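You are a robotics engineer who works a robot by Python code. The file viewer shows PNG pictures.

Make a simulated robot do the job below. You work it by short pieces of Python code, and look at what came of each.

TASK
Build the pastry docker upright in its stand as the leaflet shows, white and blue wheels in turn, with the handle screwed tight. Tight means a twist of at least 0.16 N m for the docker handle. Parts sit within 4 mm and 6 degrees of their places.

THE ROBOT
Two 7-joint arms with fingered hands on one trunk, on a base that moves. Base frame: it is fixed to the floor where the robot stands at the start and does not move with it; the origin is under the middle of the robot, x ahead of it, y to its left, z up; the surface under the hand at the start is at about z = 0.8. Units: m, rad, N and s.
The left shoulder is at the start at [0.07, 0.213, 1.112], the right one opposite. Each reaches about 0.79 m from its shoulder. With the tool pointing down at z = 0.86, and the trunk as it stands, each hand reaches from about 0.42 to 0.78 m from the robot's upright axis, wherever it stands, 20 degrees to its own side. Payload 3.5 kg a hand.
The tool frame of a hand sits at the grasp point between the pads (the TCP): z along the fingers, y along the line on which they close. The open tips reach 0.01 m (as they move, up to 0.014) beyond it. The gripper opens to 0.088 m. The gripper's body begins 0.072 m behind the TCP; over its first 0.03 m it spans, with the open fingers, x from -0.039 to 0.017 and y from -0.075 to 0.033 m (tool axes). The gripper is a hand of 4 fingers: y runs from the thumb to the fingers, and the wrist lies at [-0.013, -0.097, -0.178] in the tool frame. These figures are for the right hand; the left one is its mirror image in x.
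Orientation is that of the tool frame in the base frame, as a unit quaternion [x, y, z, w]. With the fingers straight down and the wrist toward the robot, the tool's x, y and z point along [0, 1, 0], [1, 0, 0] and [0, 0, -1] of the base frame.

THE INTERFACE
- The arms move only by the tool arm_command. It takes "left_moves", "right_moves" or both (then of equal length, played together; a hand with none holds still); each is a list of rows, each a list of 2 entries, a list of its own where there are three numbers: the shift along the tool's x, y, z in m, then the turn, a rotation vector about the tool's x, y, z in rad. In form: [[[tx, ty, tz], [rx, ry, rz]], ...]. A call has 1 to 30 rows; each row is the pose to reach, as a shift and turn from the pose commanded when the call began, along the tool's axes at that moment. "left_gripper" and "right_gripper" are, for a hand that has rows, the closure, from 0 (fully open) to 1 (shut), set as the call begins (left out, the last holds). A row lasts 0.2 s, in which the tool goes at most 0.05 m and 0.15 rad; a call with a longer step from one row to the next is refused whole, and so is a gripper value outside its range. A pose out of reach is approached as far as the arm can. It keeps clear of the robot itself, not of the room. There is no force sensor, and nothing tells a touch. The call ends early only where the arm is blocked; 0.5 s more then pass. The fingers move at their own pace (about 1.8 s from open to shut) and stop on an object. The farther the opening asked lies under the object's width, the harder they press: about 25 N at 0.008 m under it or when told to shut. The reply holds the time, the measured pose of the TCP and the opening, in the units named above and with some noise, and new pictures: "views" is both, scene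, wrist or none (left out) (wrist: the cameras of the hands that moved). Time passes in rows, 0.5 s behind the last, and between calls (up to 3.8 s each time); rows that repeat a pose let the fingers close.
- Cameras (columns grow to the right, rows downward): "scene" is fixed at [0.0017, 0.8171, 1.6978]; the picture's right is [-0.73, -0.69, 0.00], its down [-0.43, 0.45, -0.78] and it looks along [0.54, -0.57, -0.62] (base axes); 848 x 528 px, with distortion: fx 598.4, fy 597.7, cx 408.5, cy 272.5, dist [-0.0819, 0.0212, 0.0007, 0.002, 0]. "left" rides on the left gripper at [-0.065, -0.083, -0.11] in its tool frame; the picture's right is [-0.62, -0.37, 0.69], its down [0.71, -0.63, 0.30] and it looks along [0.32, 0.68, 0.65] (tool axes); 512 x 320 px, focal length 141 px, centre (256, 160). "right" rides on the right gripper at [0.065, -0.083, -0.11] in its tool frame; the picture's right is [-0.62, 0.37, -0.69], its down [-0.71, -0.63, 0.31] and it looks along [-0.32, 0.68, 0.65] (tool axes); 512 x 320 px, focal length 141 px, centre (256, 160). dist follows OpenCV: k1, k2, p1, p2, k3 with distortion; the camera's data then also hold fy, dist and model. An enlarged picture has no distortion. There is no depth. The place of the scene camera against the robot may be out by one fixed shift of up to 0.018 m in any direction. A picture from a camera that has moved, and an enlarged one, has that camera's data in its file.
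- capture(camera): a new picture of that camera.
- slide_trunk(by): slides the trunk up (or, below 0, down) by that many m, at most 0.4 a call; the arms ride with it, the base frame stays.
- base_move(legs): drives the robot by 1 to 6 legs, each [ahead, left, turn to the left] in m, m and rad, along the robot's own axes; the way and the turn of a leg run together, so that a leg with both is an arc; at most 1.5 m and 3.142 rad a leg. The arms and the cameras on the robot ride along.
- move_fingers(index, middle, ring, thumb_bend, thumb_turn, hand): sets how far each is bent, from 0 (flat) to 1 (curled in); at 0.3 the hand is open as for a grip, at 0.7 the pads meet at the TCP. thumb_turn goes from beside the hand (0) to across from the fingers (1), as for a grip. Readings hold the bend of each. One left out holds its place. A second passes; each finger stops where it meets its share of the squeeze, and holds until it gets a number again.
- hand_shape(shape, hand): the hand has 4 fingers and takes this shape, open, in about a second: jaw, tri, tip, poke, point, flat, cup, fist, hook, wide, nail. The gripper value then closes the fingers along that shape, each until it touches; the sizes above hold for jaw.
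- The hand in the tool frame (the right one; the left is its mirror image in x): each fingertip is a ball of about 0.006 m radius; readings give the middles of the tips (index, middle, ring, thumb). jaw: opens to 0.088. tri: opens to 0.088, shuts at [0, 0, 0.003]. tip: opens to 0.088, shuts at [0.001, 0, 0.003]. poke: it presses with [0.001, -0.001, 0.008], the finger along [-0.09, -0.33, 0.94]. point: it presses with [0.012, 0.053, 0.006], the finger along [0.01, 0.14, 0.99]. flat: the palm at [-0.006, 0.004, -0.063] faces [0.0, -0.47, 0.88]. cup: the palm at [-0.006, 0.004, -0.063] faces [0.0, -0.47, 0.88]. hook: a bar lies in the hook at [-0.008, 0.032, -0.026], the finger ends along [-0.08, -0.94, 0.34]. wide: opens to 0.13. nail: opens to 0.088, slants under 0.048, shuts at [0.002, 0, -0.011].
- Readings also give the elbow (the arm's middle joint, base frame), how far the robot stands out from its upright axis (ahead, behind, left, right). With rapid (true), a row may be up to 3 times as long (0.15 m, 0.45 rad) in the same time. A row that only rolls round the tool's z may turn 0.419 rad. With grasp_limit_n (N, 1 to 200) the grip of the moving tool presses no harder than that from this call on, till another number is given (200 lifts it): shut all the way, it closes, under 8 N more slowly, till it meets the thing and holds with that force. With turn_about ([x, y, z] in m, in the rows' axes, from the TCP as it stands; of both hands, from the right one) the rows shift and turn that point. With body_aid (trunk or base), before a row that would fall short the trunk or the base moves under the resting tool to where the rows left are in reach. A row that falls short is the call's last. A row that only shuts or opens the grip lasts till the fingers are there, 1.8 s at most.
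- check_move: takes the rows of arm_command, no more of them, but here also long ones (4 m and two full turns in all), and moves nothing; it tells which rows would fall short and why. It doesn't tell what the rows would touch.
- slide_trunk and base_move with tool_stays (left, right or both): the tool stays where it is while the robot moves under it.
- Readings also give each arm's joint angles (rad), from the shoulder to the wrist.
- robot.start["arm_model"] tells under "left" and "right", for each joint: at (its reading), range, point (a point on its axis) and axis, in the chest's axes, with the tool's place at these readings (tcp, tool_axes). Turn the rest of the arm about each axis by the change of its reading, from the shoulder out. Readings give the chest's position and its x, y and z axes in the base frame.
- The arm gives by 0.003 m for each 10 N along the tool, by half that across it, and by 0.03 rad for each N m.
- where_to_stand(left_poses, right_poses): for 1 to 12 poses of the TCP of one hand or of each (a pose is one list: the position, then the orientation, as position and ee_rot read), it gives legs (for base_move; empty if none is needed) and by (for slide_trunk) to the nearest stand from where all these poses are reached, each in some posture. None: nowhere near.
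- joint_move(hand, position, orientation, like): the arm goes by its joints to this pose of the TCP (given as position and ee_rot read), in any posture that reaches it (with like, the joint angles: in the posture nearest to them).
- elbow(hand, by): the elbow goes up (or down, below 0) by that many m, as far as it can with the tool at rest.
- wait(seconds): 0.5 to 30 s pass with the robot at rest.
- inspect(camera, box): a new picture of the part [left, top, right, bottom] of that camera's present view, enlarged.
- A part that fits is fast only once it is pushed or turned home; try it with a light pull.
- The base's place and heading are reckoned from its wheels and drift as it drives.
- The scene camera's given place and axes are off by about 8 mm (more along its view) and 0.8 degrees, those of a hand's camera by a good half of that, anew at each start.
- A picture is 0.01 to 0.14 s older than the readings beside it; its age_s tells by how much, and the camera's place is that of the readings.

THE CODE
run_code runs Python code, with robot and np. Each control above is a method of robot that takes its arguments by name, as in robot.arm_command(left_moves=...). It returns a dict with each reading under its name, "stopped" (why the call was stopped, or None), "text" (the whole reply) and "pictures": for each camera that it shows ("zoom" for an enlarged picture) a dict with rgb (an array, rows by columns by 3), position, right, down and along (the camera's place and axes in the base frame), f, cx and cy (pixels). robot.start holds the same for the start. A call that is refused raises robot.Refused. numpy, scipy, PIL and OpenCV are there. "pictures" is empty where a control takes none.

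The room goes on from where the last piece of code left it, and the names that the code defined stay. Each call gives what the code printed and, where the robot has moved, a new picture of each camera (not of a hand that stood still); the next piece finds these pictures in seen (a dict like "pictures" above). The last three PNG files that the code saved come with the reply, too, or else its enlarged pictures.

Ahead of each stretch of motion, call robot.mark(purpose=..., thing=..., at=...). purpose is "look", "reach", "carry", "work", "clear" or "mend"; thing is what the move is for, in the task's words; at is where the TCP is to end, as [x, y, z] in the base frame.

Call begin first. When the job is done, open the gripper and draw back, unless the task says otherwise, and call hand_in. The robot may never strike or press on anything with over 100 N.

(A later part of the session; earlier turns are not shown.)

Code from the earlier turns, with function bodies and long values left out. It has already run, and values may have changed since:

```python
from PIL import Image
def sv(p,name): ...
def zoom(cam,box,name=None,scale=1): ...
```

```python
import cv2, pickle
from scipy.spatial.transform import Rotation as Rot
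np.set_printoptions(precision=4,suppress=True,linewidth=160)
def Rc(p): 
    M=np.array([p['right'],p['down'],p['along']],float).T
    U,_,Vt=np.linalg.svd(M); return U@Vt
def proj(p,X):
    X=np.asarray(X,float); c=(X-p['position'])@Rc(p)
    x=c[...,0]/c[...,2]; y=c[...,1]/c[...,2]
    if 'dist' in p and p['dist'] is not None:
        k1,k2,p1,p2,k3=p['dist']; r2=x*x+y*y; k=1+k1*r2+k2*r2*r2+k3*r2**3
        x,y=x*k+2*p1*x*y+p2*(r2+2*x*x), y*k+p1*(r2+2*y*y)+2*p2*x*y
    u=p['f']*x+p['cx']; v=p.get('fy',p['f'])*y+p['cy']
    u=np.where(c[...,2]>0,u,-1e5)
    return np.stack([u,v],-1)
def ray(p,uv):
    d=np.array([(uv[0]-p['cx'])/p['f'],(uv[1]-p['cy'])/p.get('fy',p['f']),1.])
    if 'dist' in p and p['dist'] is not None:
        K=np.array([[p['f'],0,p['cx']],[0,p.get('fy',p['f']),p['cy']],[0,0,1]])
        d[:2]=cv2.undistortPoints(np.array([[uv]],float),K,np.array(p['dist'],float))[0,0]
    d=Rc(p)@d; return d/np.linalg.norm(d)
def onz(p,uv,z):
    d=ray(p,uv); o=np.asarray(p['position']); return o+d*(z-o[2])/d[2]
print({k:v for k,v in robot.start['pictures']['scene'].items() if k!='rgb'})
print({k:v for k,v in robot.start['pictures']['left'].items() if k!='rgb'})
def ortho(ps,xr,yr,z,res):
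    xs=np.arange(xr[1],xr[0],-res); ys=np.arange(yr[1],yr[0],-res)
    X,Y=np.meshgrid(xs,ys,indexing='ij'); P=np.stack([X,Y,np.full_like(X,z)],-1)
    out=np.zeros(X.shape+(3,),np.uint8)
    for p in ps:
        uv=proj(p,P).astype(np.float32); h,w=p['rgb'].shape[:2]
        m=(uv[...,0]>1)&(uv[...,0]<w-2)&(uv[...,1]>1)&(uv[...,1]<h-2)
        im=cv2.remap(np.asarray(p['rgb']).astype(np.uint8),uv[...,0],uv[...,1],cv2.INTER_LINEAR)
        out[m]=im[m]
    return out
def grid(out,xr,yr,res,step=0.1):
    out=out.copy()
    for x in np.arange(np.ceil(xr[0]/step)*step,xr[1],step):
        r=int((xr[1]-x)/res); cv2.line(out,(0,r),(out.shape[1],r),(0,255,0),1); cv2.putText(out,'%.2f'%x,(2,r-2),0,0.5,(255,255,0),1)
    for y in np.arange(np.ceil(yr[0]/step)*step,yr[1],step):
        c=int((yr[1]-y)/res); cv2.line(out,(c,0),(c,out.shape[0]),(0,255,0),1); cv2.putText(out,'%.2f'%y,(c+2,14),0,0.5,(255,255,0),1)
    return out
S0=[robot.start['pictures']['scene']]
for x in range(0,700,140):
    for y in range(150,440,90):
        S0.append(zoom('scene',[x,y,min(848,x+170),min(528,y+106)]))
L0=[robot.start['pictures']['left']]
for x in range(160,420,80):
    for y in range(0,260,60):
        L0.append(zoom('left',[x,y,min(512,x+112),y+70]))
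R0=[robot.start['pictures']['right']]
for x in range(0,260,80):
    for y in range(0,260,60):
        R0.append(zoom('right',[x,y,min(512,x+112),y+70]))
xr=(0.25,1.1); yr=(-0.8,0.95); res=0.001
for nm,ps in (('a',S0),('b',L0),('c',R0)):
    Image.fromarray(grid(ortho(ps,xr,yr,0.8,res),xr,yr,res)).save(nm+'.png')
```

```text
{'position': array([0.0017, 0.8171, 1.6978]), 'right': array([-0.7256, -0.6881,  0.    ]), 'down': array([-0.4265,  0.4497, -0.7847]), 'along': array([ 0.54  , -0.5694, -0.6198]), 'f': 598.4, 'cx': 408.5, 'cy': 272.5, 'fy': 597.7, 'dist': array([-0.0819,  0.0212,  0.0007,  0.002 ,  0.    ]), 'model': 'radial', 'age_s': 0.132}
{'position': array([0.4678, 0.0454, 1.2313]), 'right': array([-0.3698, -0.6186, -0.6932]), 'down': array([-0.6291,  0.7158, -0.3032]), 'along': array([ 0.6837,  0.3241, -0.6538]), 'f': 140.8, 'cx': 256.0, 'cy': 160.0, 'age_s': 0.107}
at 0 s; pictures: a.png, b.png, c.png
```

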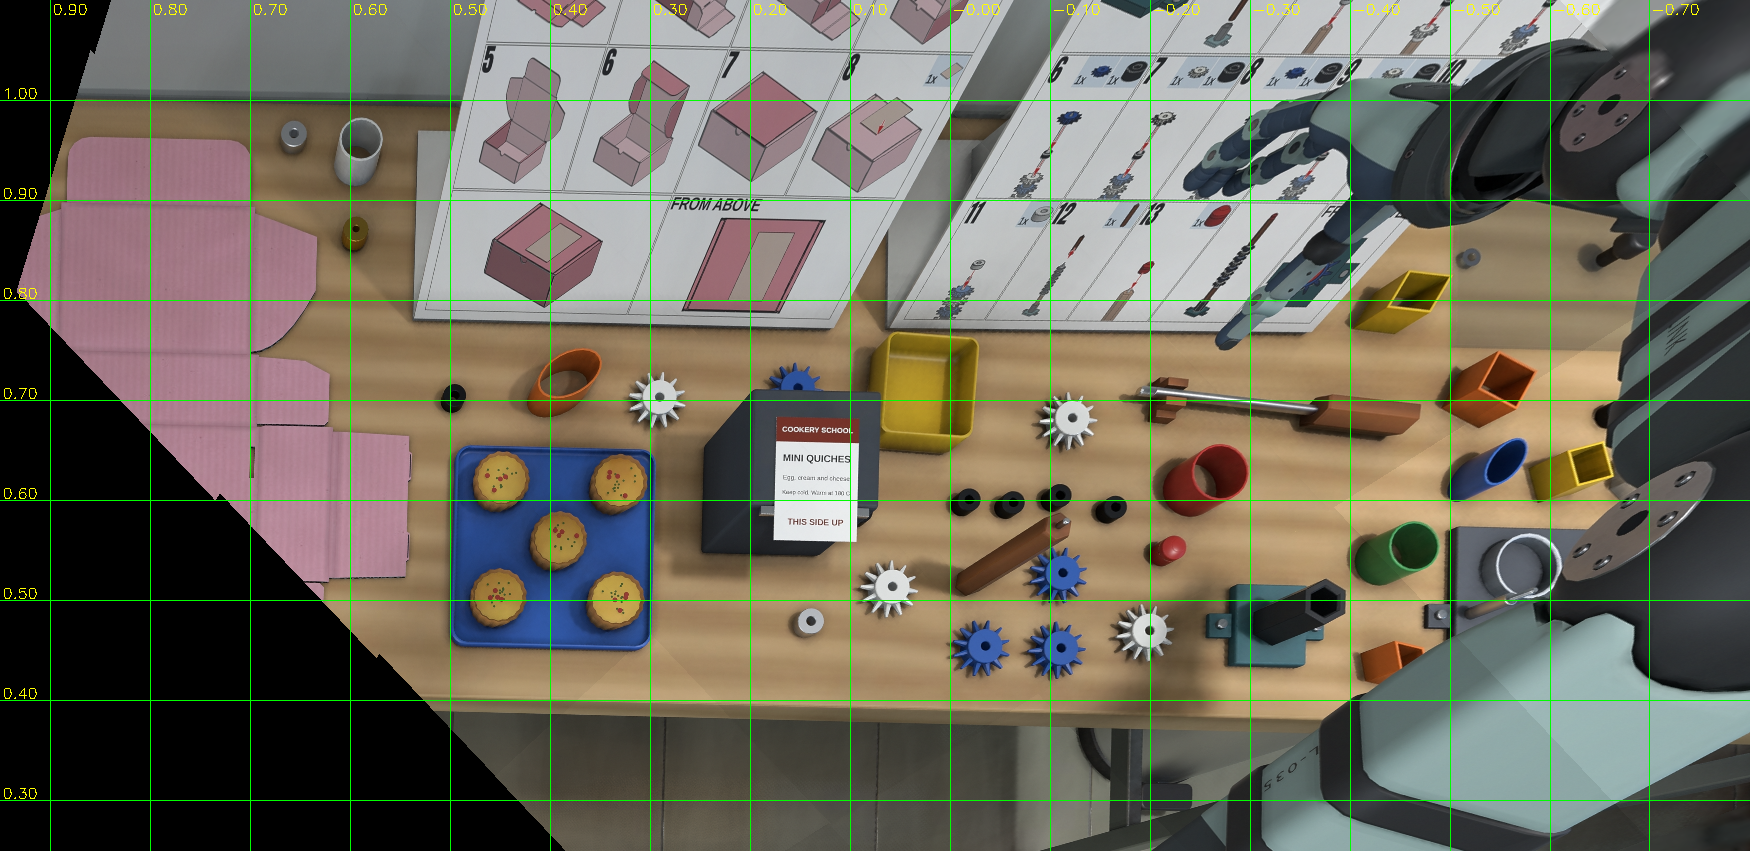

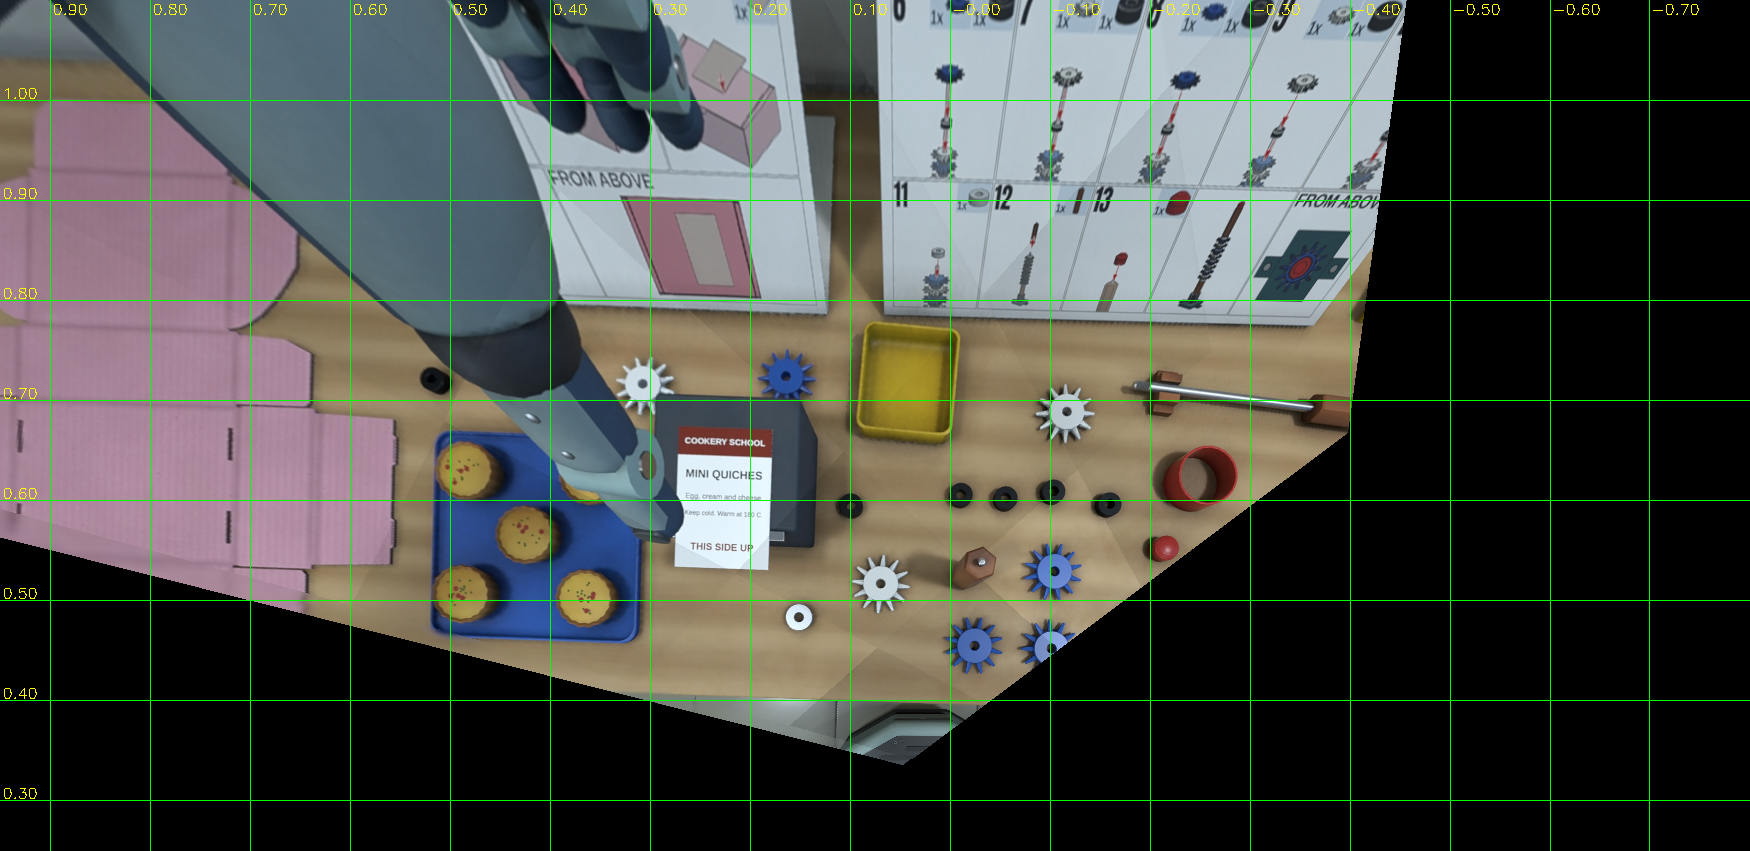

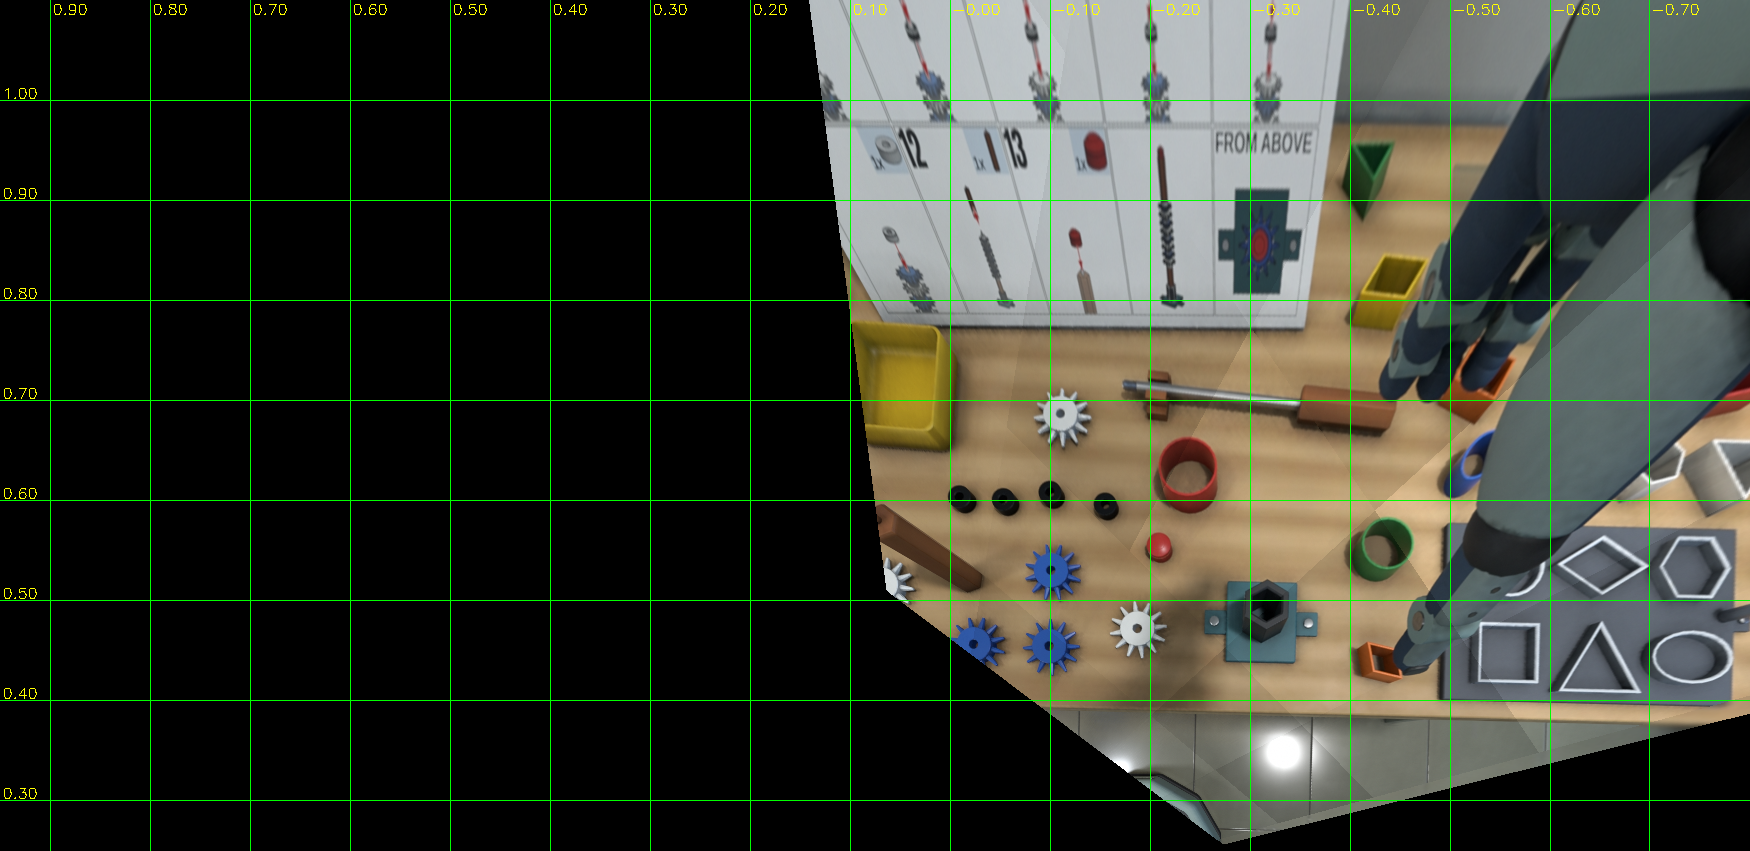

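```python
p=zoom('left',[150,170,290,320],'a.png',2.5)
p=zoom('right',[240,190,340,320],'b.png',2.5)
p=zoom('scene',[340,280,470,361],'c.png',1.5)
```

```text
at 0 s; pictures: a.png, b.png, c.png
```

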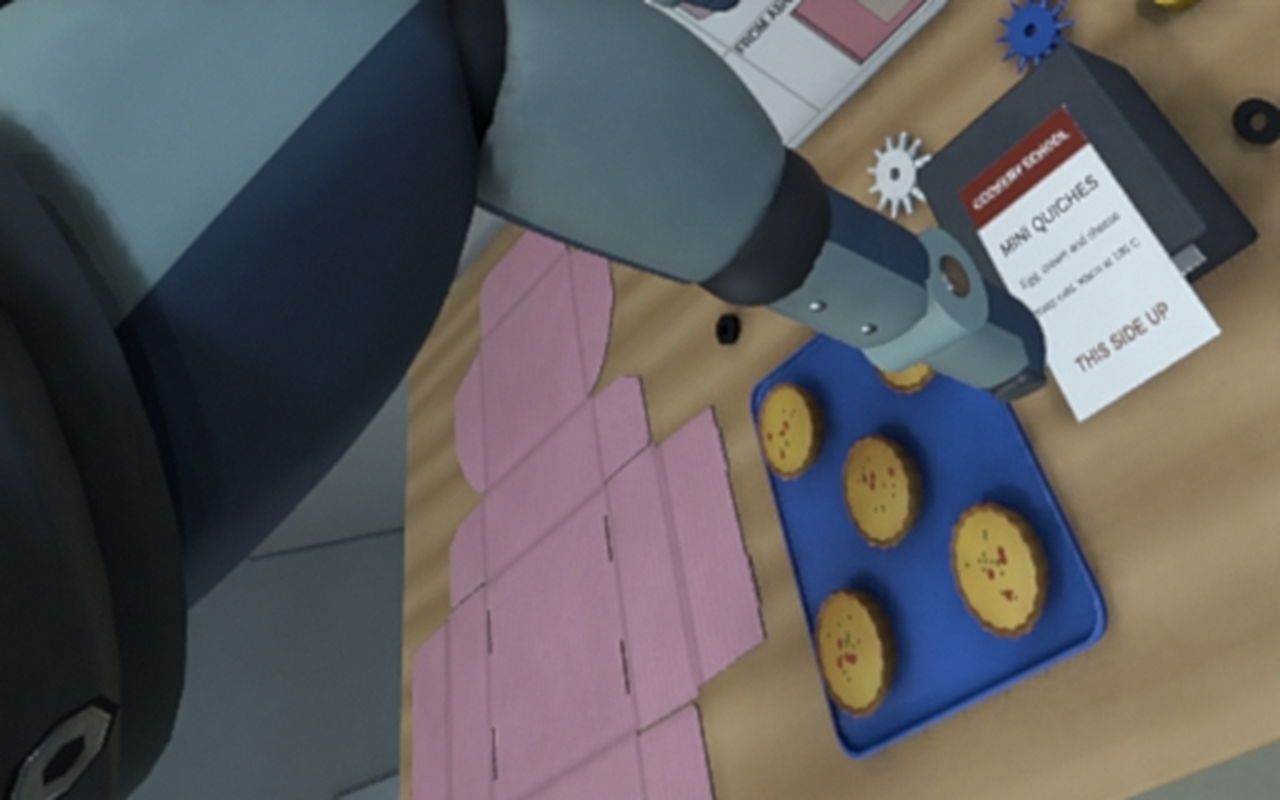

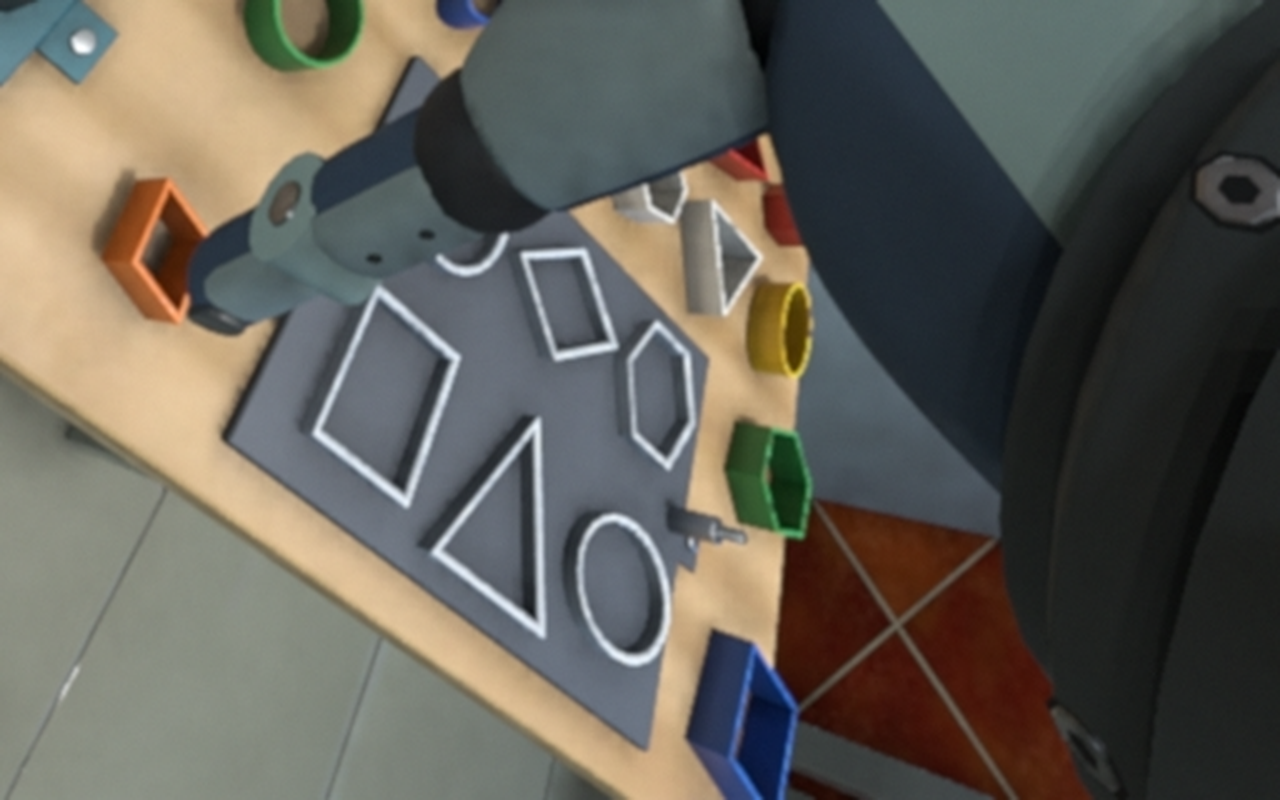

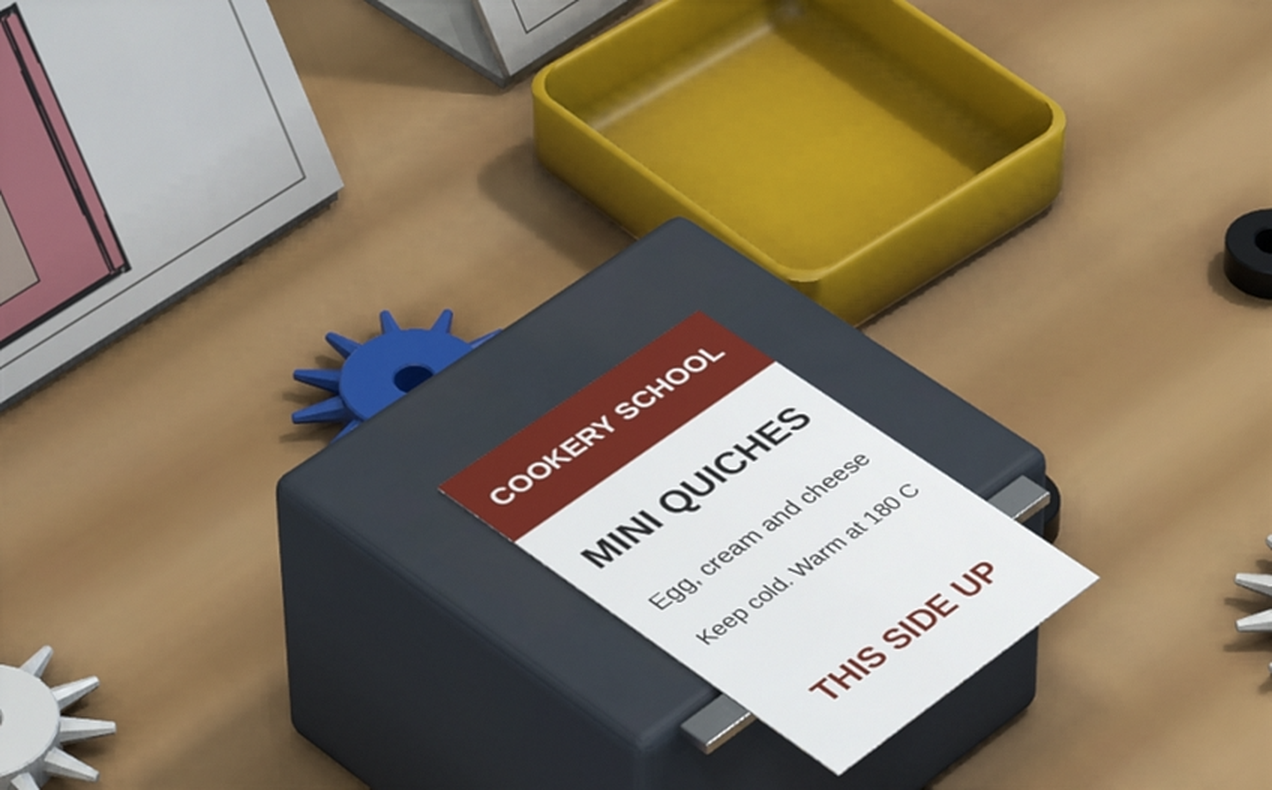

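```python
def zoomat(cam,X,w=None,name=None,scale=1,base=None):
    b=base if base is not None else robot.capture(camera=cam)['pictures'][cam]
    u,v=proj(b,X); H,W=b['rgb'].shape[:2]
    if w is None: w=W/6
    h=w*H/W
    l=min(max(0,u-w/2),W-w); t=min(max(0,v-h/2),H-h)
    return zoom(cam,[int(round(l)),int(round(t)),int(round(l+w)),int(round(t+h))],name,scale)
def tile(ps,name,cols=2,scale=1):
    ims=[np.asarray(p['rgb'] if isinstance(p,dict) else p).astype(np.uint8) for p in ps]
    ims=[cv2.resize(i,None,fx=scale,fy=scale,interpolation=cv2.INTER_CUBIC) for i in ims]
    h=max(i.shape[0] for i in ims); w=max(i.shape[1] for i in ims)
    rows=(len(ims)+cols-1)//cols
    out=np.zeros((rows*h,cols*w,3),np.uint8)
    for k,i in enumerate(ims): out[(k//cols)*h:(k//cols)*h+i.shape[0],(k%cols)*w:(k%cols)*w+i.shape[1]]=i
    Image.fromarray(out).save(name)
sb=robot.start['pictures']['scene']; lb=robot.start['pictures']['left']; rb=robot.start['pictures']['right']
pS1=zoomat('scene',[0.70,-0.31,0.81],100,'a.png',2,sb)
pS2=zoomat('scene',[0.476,-0.31,0.82],70,'b.png',1.5,sb)
pR1=zoomat('right',[0.476,-0.31,0.82],85,None,1,rb)
pR2=zoomat('right',[0.69,-0.39,0.81],60,None,1,rb)
pL1=zoomat('left',[0.71,-0.2,0.81],60,None,1,lb)
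pL2=zoomat('left',[0.52,-0.02,0.85],60,None,1,lb)
tile([pR1,pR2,pL1,pL2],'c.png',2,1.6)
for p in (pS1,pS2,pR1,pR2,pL1,pL2): print(p['f'],p['cx'],p['cy'],p['rgb'].shape)
```

```text
4964.0 -429.4 605.5 (527, 848, 3)
7097.0 -1706.7 366.1 (527, 848, 3)
848.4 674.6 30.5 (320, 512, 3)
1186.1 314.9 235.8 (320, 512, 3)
1186.1 -906.1 816.8 (320, 512, 3)
1186.1 -1024.0 0.0 (320, 512, 3)
at 0 s; pictures: a.png, b.png, c.png
```

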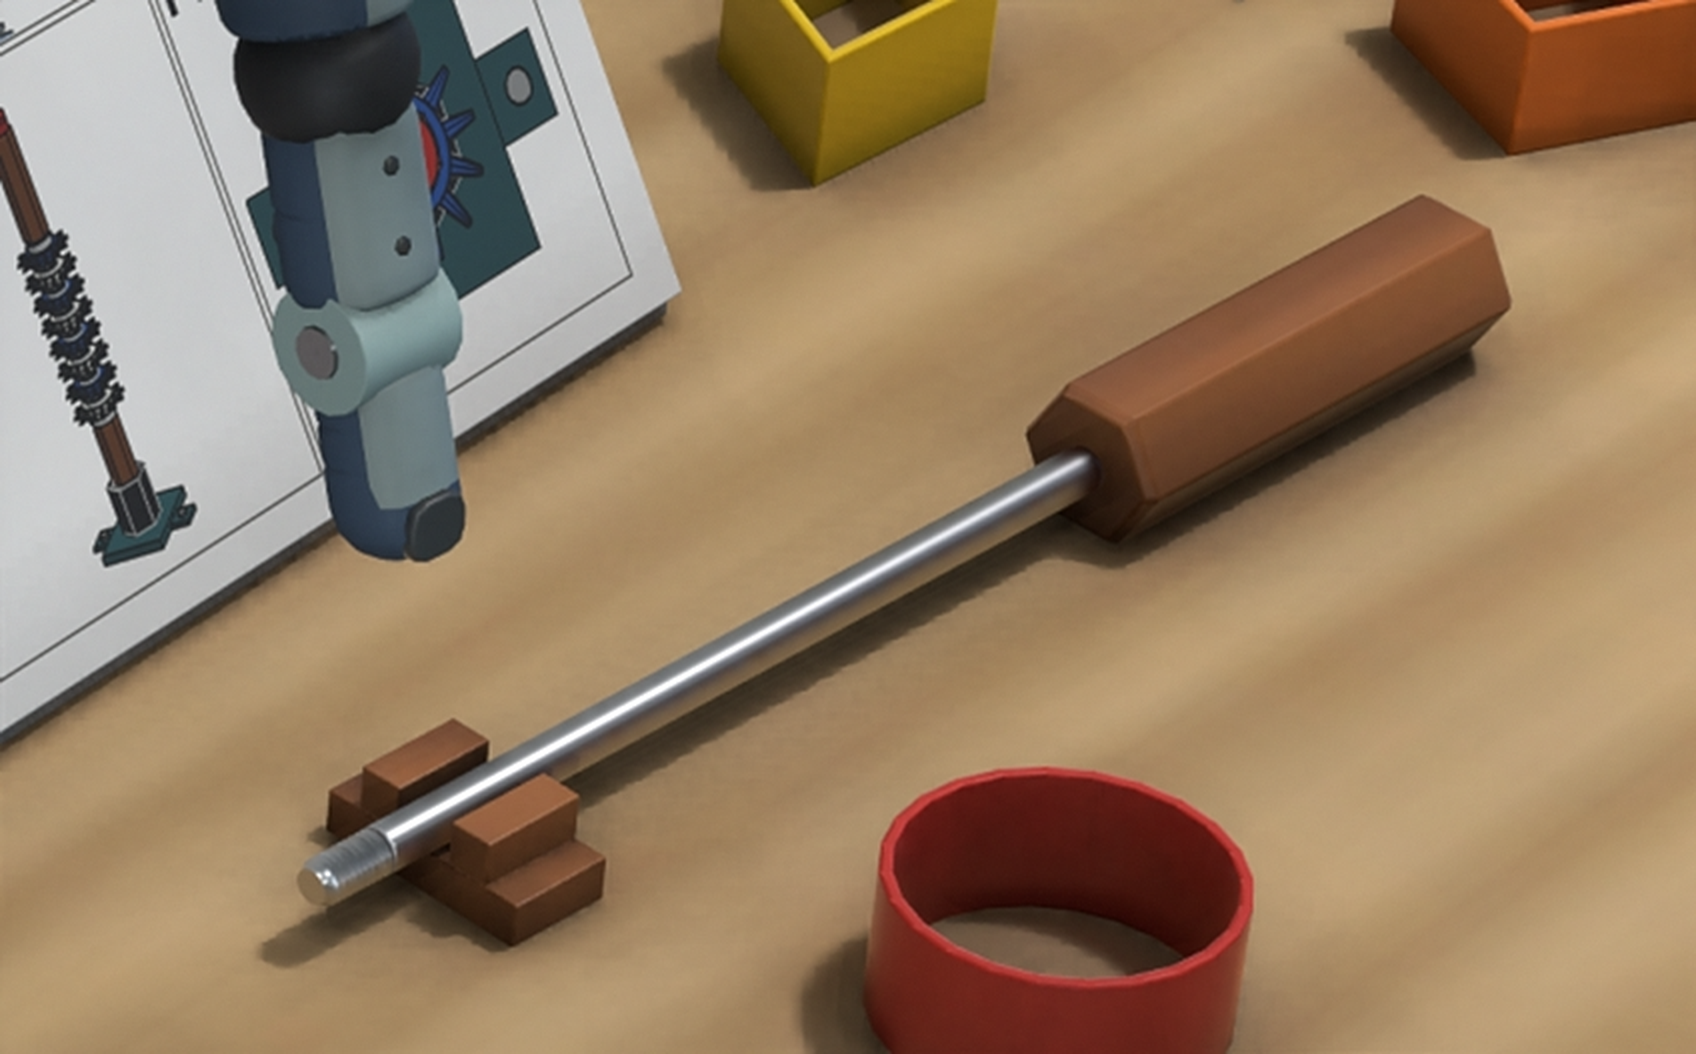

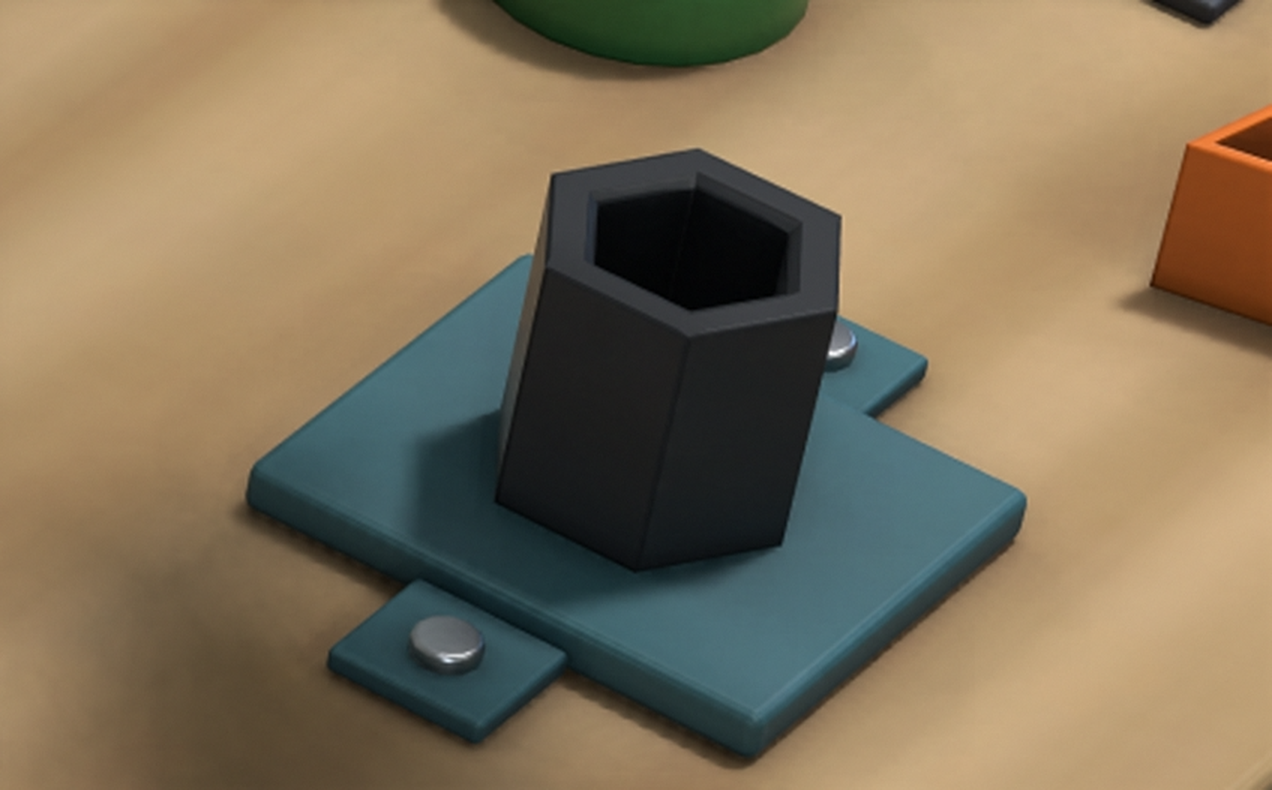

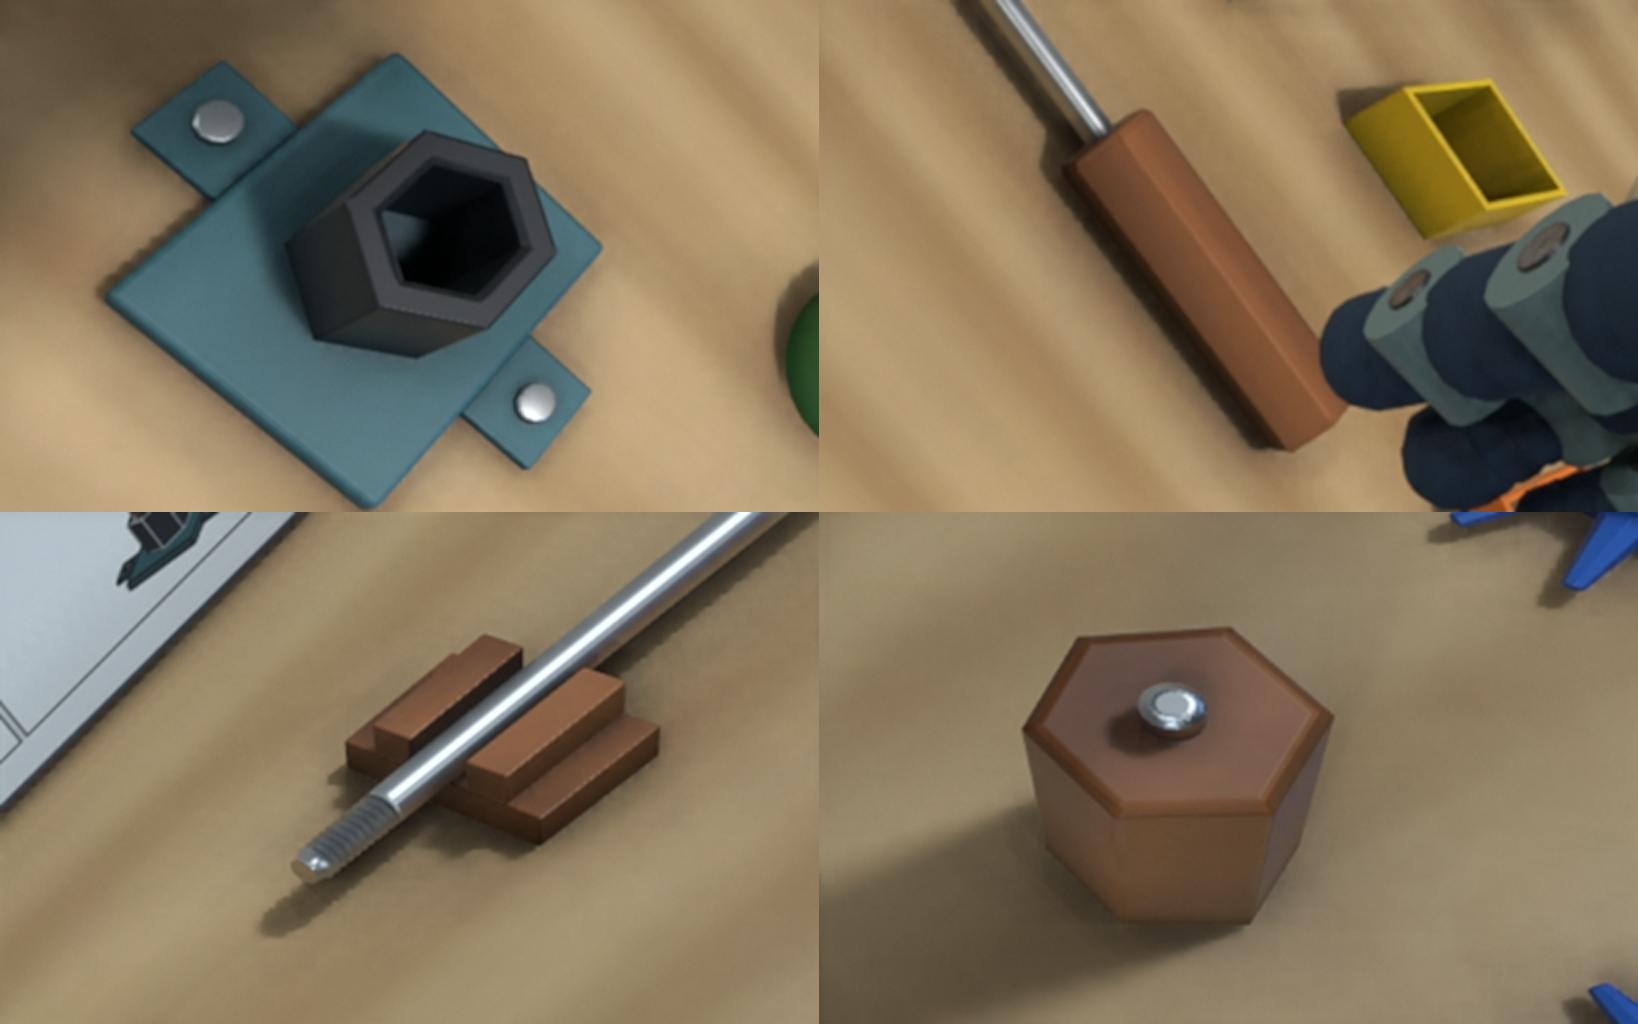

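```python
print(np.array([p['position'] for p in L0]).std(0), np.array([p['along'] for p in L0]).std(0))
print(np.array([p['position'] for p in L0])[:4])
r=robot.capture(camera='left'); print(r['text']); print(r.keys())
def patch(p,C,half=0.035,res=0.0002):
    n=int(round(2*half/res)); g=(np.arange(n)-(n-1)/2)*res
    X,Y=np.meshgrid(C[0]-g,C[1]-g,indexing='ij'); P=np.stack([X,Y,np.full_like(X,C[2])],-1)
    uv=proj(p,P).astype(np.float32)
    return cv2.remap(np.asarray(p['rgb']).astype(np.uint8),uv[...,0],uv[...,1],cv2.INTER_CUBIC)
W0={'w1':(0.472,-0.19),'w2':(0.516,0.065),'w3':(0.686,-0.112),'w4':(0.71,0.30),'b1':(0.53,-0.102),'b2':(0.454,-0.10),'b3':(0.455,-0.025),'b4':(0.72,0.16),'s1':(0.481,0.148)}
Z={}
ims=[]
for cam,b in (('scene',sb),('left',lb),('right',rb)):
    for k,c in W0.items():
        X=[c[0],c[1],0.808]; u,v=proj(b,X); H,W=b['rgb'].shape[:2]
        if 8<u<W-8 and 8<v<H-8:
            Z[cam,k]=zoomat(cam,X,None,None,1,b); ims.append(patch(Z[cam,k],X,0.04,0.0004))
        else: ims.append(np.zeros((200,200,3),np.uint8))
tile(ims,'a.png',9)
```

```text
[0. 0. 0.] [0. 0. 0.]
[[0.4678 0.0454 1.2313]
 [0.4678 0.0454 1.2313]
 [0.4678 0.0454 1.2313]
 [0.4678 0.0454 1.2313]]
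taken
dict_keys(['stopped', 'text', 'taken', 'pictures'])
at 0 s; pictures: a.png
```

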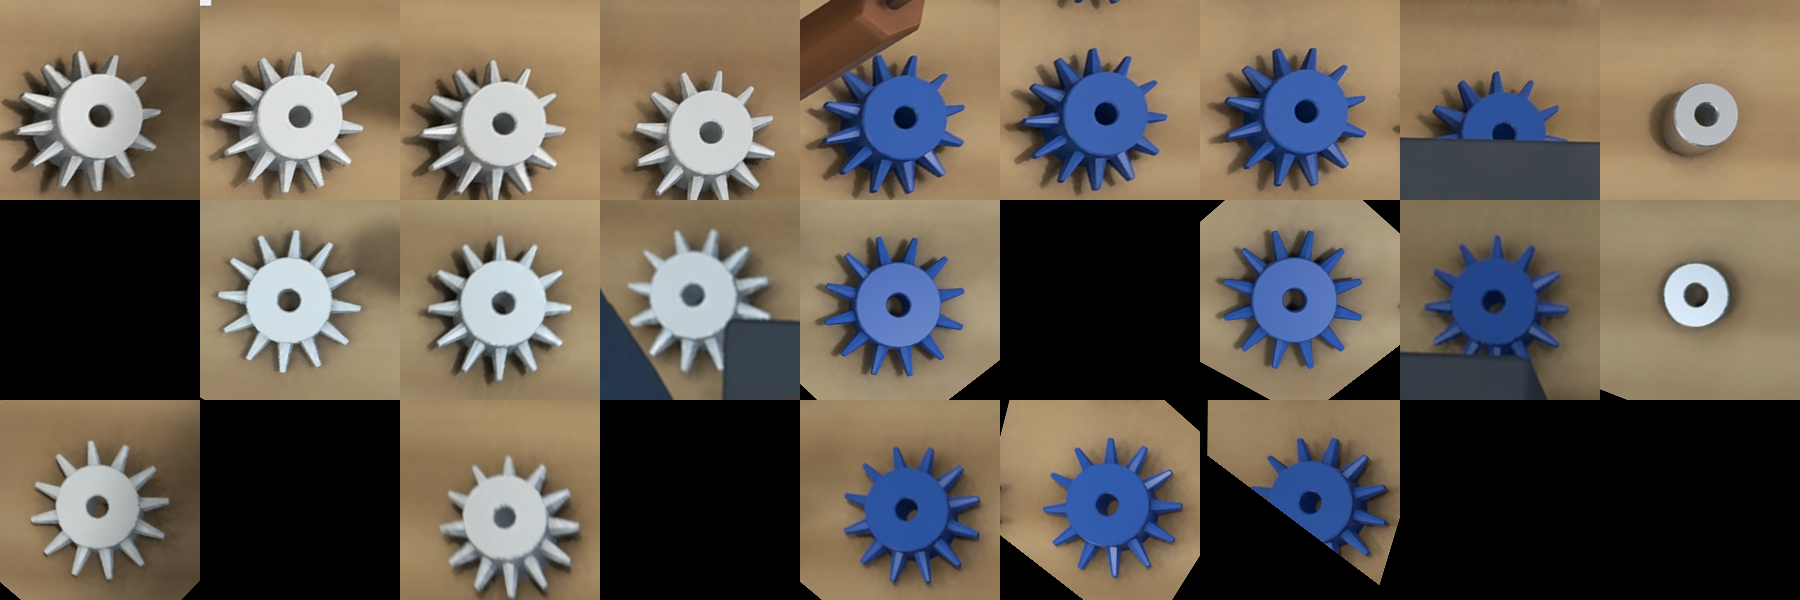

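```python
from scipy.optimize import least_squares, minimize
from scipy.ndimage import map_coordinates, gaussian_filter
def samp(img,uv):
    return np.stack([map_coordinates(img[...,c],[uv[...,1],uv[...,0]],order=1,mode='nearest') for c in range(img.shape[2])],-1)
def fimg(p,s=0.8):
    a=np.asarray(p['rgb']).astype(float); return gaussian_filter(a,(s,s,0))
def fitcircle(p,C,r,search=0.012,R=np.eye(3),fixr=False,angs=None,d=0.0005,dark=False):
    img=fimg(p); a=np.linspace(0,2*np.pi,72,endpoint=False) if angs is None else angs
    e=np.stack([np.cos(a),np.sin(a),0*a],-1)@R.T; C=np.array(C,float)
    def score(c,r):
        i=samp(img,proj(p,c+e*(r-d))); o=samp(img,proj(p,c+e*(r+d)))
        df=np.linalg.norm(o-i,axis=-1) if not dark else np.clip((o-i).sum(-1),0,None)
        return np.sqrt(df).mean()
    g=np.arange(-search,search+1e-9,0.0005)
    best=max(((score(C+R@[x,y,0],r),x,y) for x in g for y in g))
    f=lambda v:-score(C+R@[v[0]*1e-3,v[1]*1e-3,0],r if fixr else v[2]*1e-3)
    x0=np.array([best[1]*1e3,best[2]*1e3,r*1e3])
    s=minimize(f,x0,method='Nelder-Mead',options=dict(initial_simplex=np.vstack([x0,x0+0.3*np.eye(3)]),xatol=0.005,fatol=1e-4))
    return C+R@[s.x[0]*1e-3,s.x[1]*1e-3,0], (r if fixr else s.x[2]*1e-3), -s.fun
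FIT={}
for (cam,k),p in Z.items():
    if (cam,k)==('scene','b4'): continue
    c,r,s=fitcircle(p,[*W0[k],0.808],0.0046,0.015,dark=True)
    FIT[cam,k]=c; print(cam,k,c,round(r*2e3,2),round(s,1))
```

```text
scene w1 [ 0.4656 -0.1901  0.808 ] 9.14 17.1
scene w2 [0.5093 0.065  0.808 ] 9.11 17.3
scene w3 [ 0.6765 -0.1136  0.808 ] 9.07 16.2
scene w4 [0.697  0.2956 0.808 ] 9.09 16.6
scene b1 [ 0.5229 -0.1041  0.808 ] 9.08 12.7
scene b2 [ 0.4484 -0.1024  0.808 ] 9.16 13.1
scene b3 [ 0.4504 -0.0274  0.808 ] 9.13 13.0
scene s1 [0.475  0.1456 0.808 ] 9.44 16.4
left w2 [0.5158 0.0694 0.808 ] 9.23 18.6
left w3 [ 0.6847 -0.1135  0.808 ] 9.28 17.1
left w4 [0.7119 0.3028 0.808 ] 9.2 13.3
left b1 [ 0.528  -0.1013  0.808 ] 9.73 15.2
left b3 [ 0.4549 -0.0228  0.808 ] 9.77 14.0
left b4 [0.7194 0.1625 0.808 ] 9.28 8.7
left s1 [0.4829 0.1496 0.808 ] 9.77 19.9
right w1 [ 0.4693 -0.189   0.808 ] 9.02 17.1
right w3 [ 0.6791 -0.1139  0.808 ] 8.82 13.9
right b1 [ 0.5261 -0.1046  0.808 ] 9.01 11.1
right b2 [ 0.4521 -0.1029  0.808 ] 9.07 11.6
right b3 [ 0.4539 -0.0291  0.808 ] 9.04 12.2
at 0 s; pictures: none, as the robot has not moved
```

```python
OBS=[]   # cam, pos, R, xy(normalised), name, sigma(m at the point), epoch
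EPOCH=0
def addobs(cam,p,uv,name,sig=0.0003):
    d=Rc(p).T@ray(p,uv)
    OBS.append(dict(cam=cam,pos=np.array(p.get('pos0',p['position']),float),R=np.array(p['R0']) if 'R0' in p else Rc(p),d=d,name=name,sig=sig,ep=EPOCH))
def px(uv,scale,off=(0,0)): return ((uv[0]-off[0]+0.5)/scale-0.5,(uv[1]-off[1]+0.5)/scale-0.5)
for (cam,k),c in FIT.items(): addobs(cam,Z[cam,k],proj(Z[cam,k],c),k,0.0003)
for n,uv in dict(h0=(552,175),h1=(549,266),h2=(690,337),h3=(837,310),h4=(841,216),h5=(698,149),g1=(496,499),g2=(637,571),g3=(782,544),sc1=(447,638)).items(): addobs('scene',pS2,px(uv,1.5),n,0.0004)
for n,uv in dict(h0=(526,158),h1=(426,130),h2=(347,203),h3=(378,306),h4=(484,328),h5=(556,252),g2=(286,245),g3=(314,338),g4=(416,357),sc1=(220,120)).items(): addobs('right',pR1,px(uv,1.6),n,0.0005)
addobs('scene',pS1,px((312,886),2),'tip',0.0005); addobs('left',pL1,px((304,871),1.6,(0,512)),'tip',0.0005)
addobs('scene',pS1,px((514,944),2),'rb',0.0005); addobs('left',pL1,px((541,843),1.6,(0,512)),'rb',0.0005)
addobs('scene',pS1,px((454,719),2),'rt',0.0005); addobs('left',pL1,px((486,634),1.6,(0,512)),'rt',0.0005)
addobs('left',pL2,px((1171,704),1.6,(819,512)),'pin',0.0004)
pS3=zoomat('scene',[0.517,-0.017,0.845],90,'a.png',2,sb)
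pR3=zoomat('right',[0.517,-0.017,0.845],120,'b.png',2.5,rb)
pR4=zoomat('right',[0.71,-0.2,0.81],40,'c.png',2.5,rb)
```

```text
at 0 s; pictures: a.png, b.png, c.png
```

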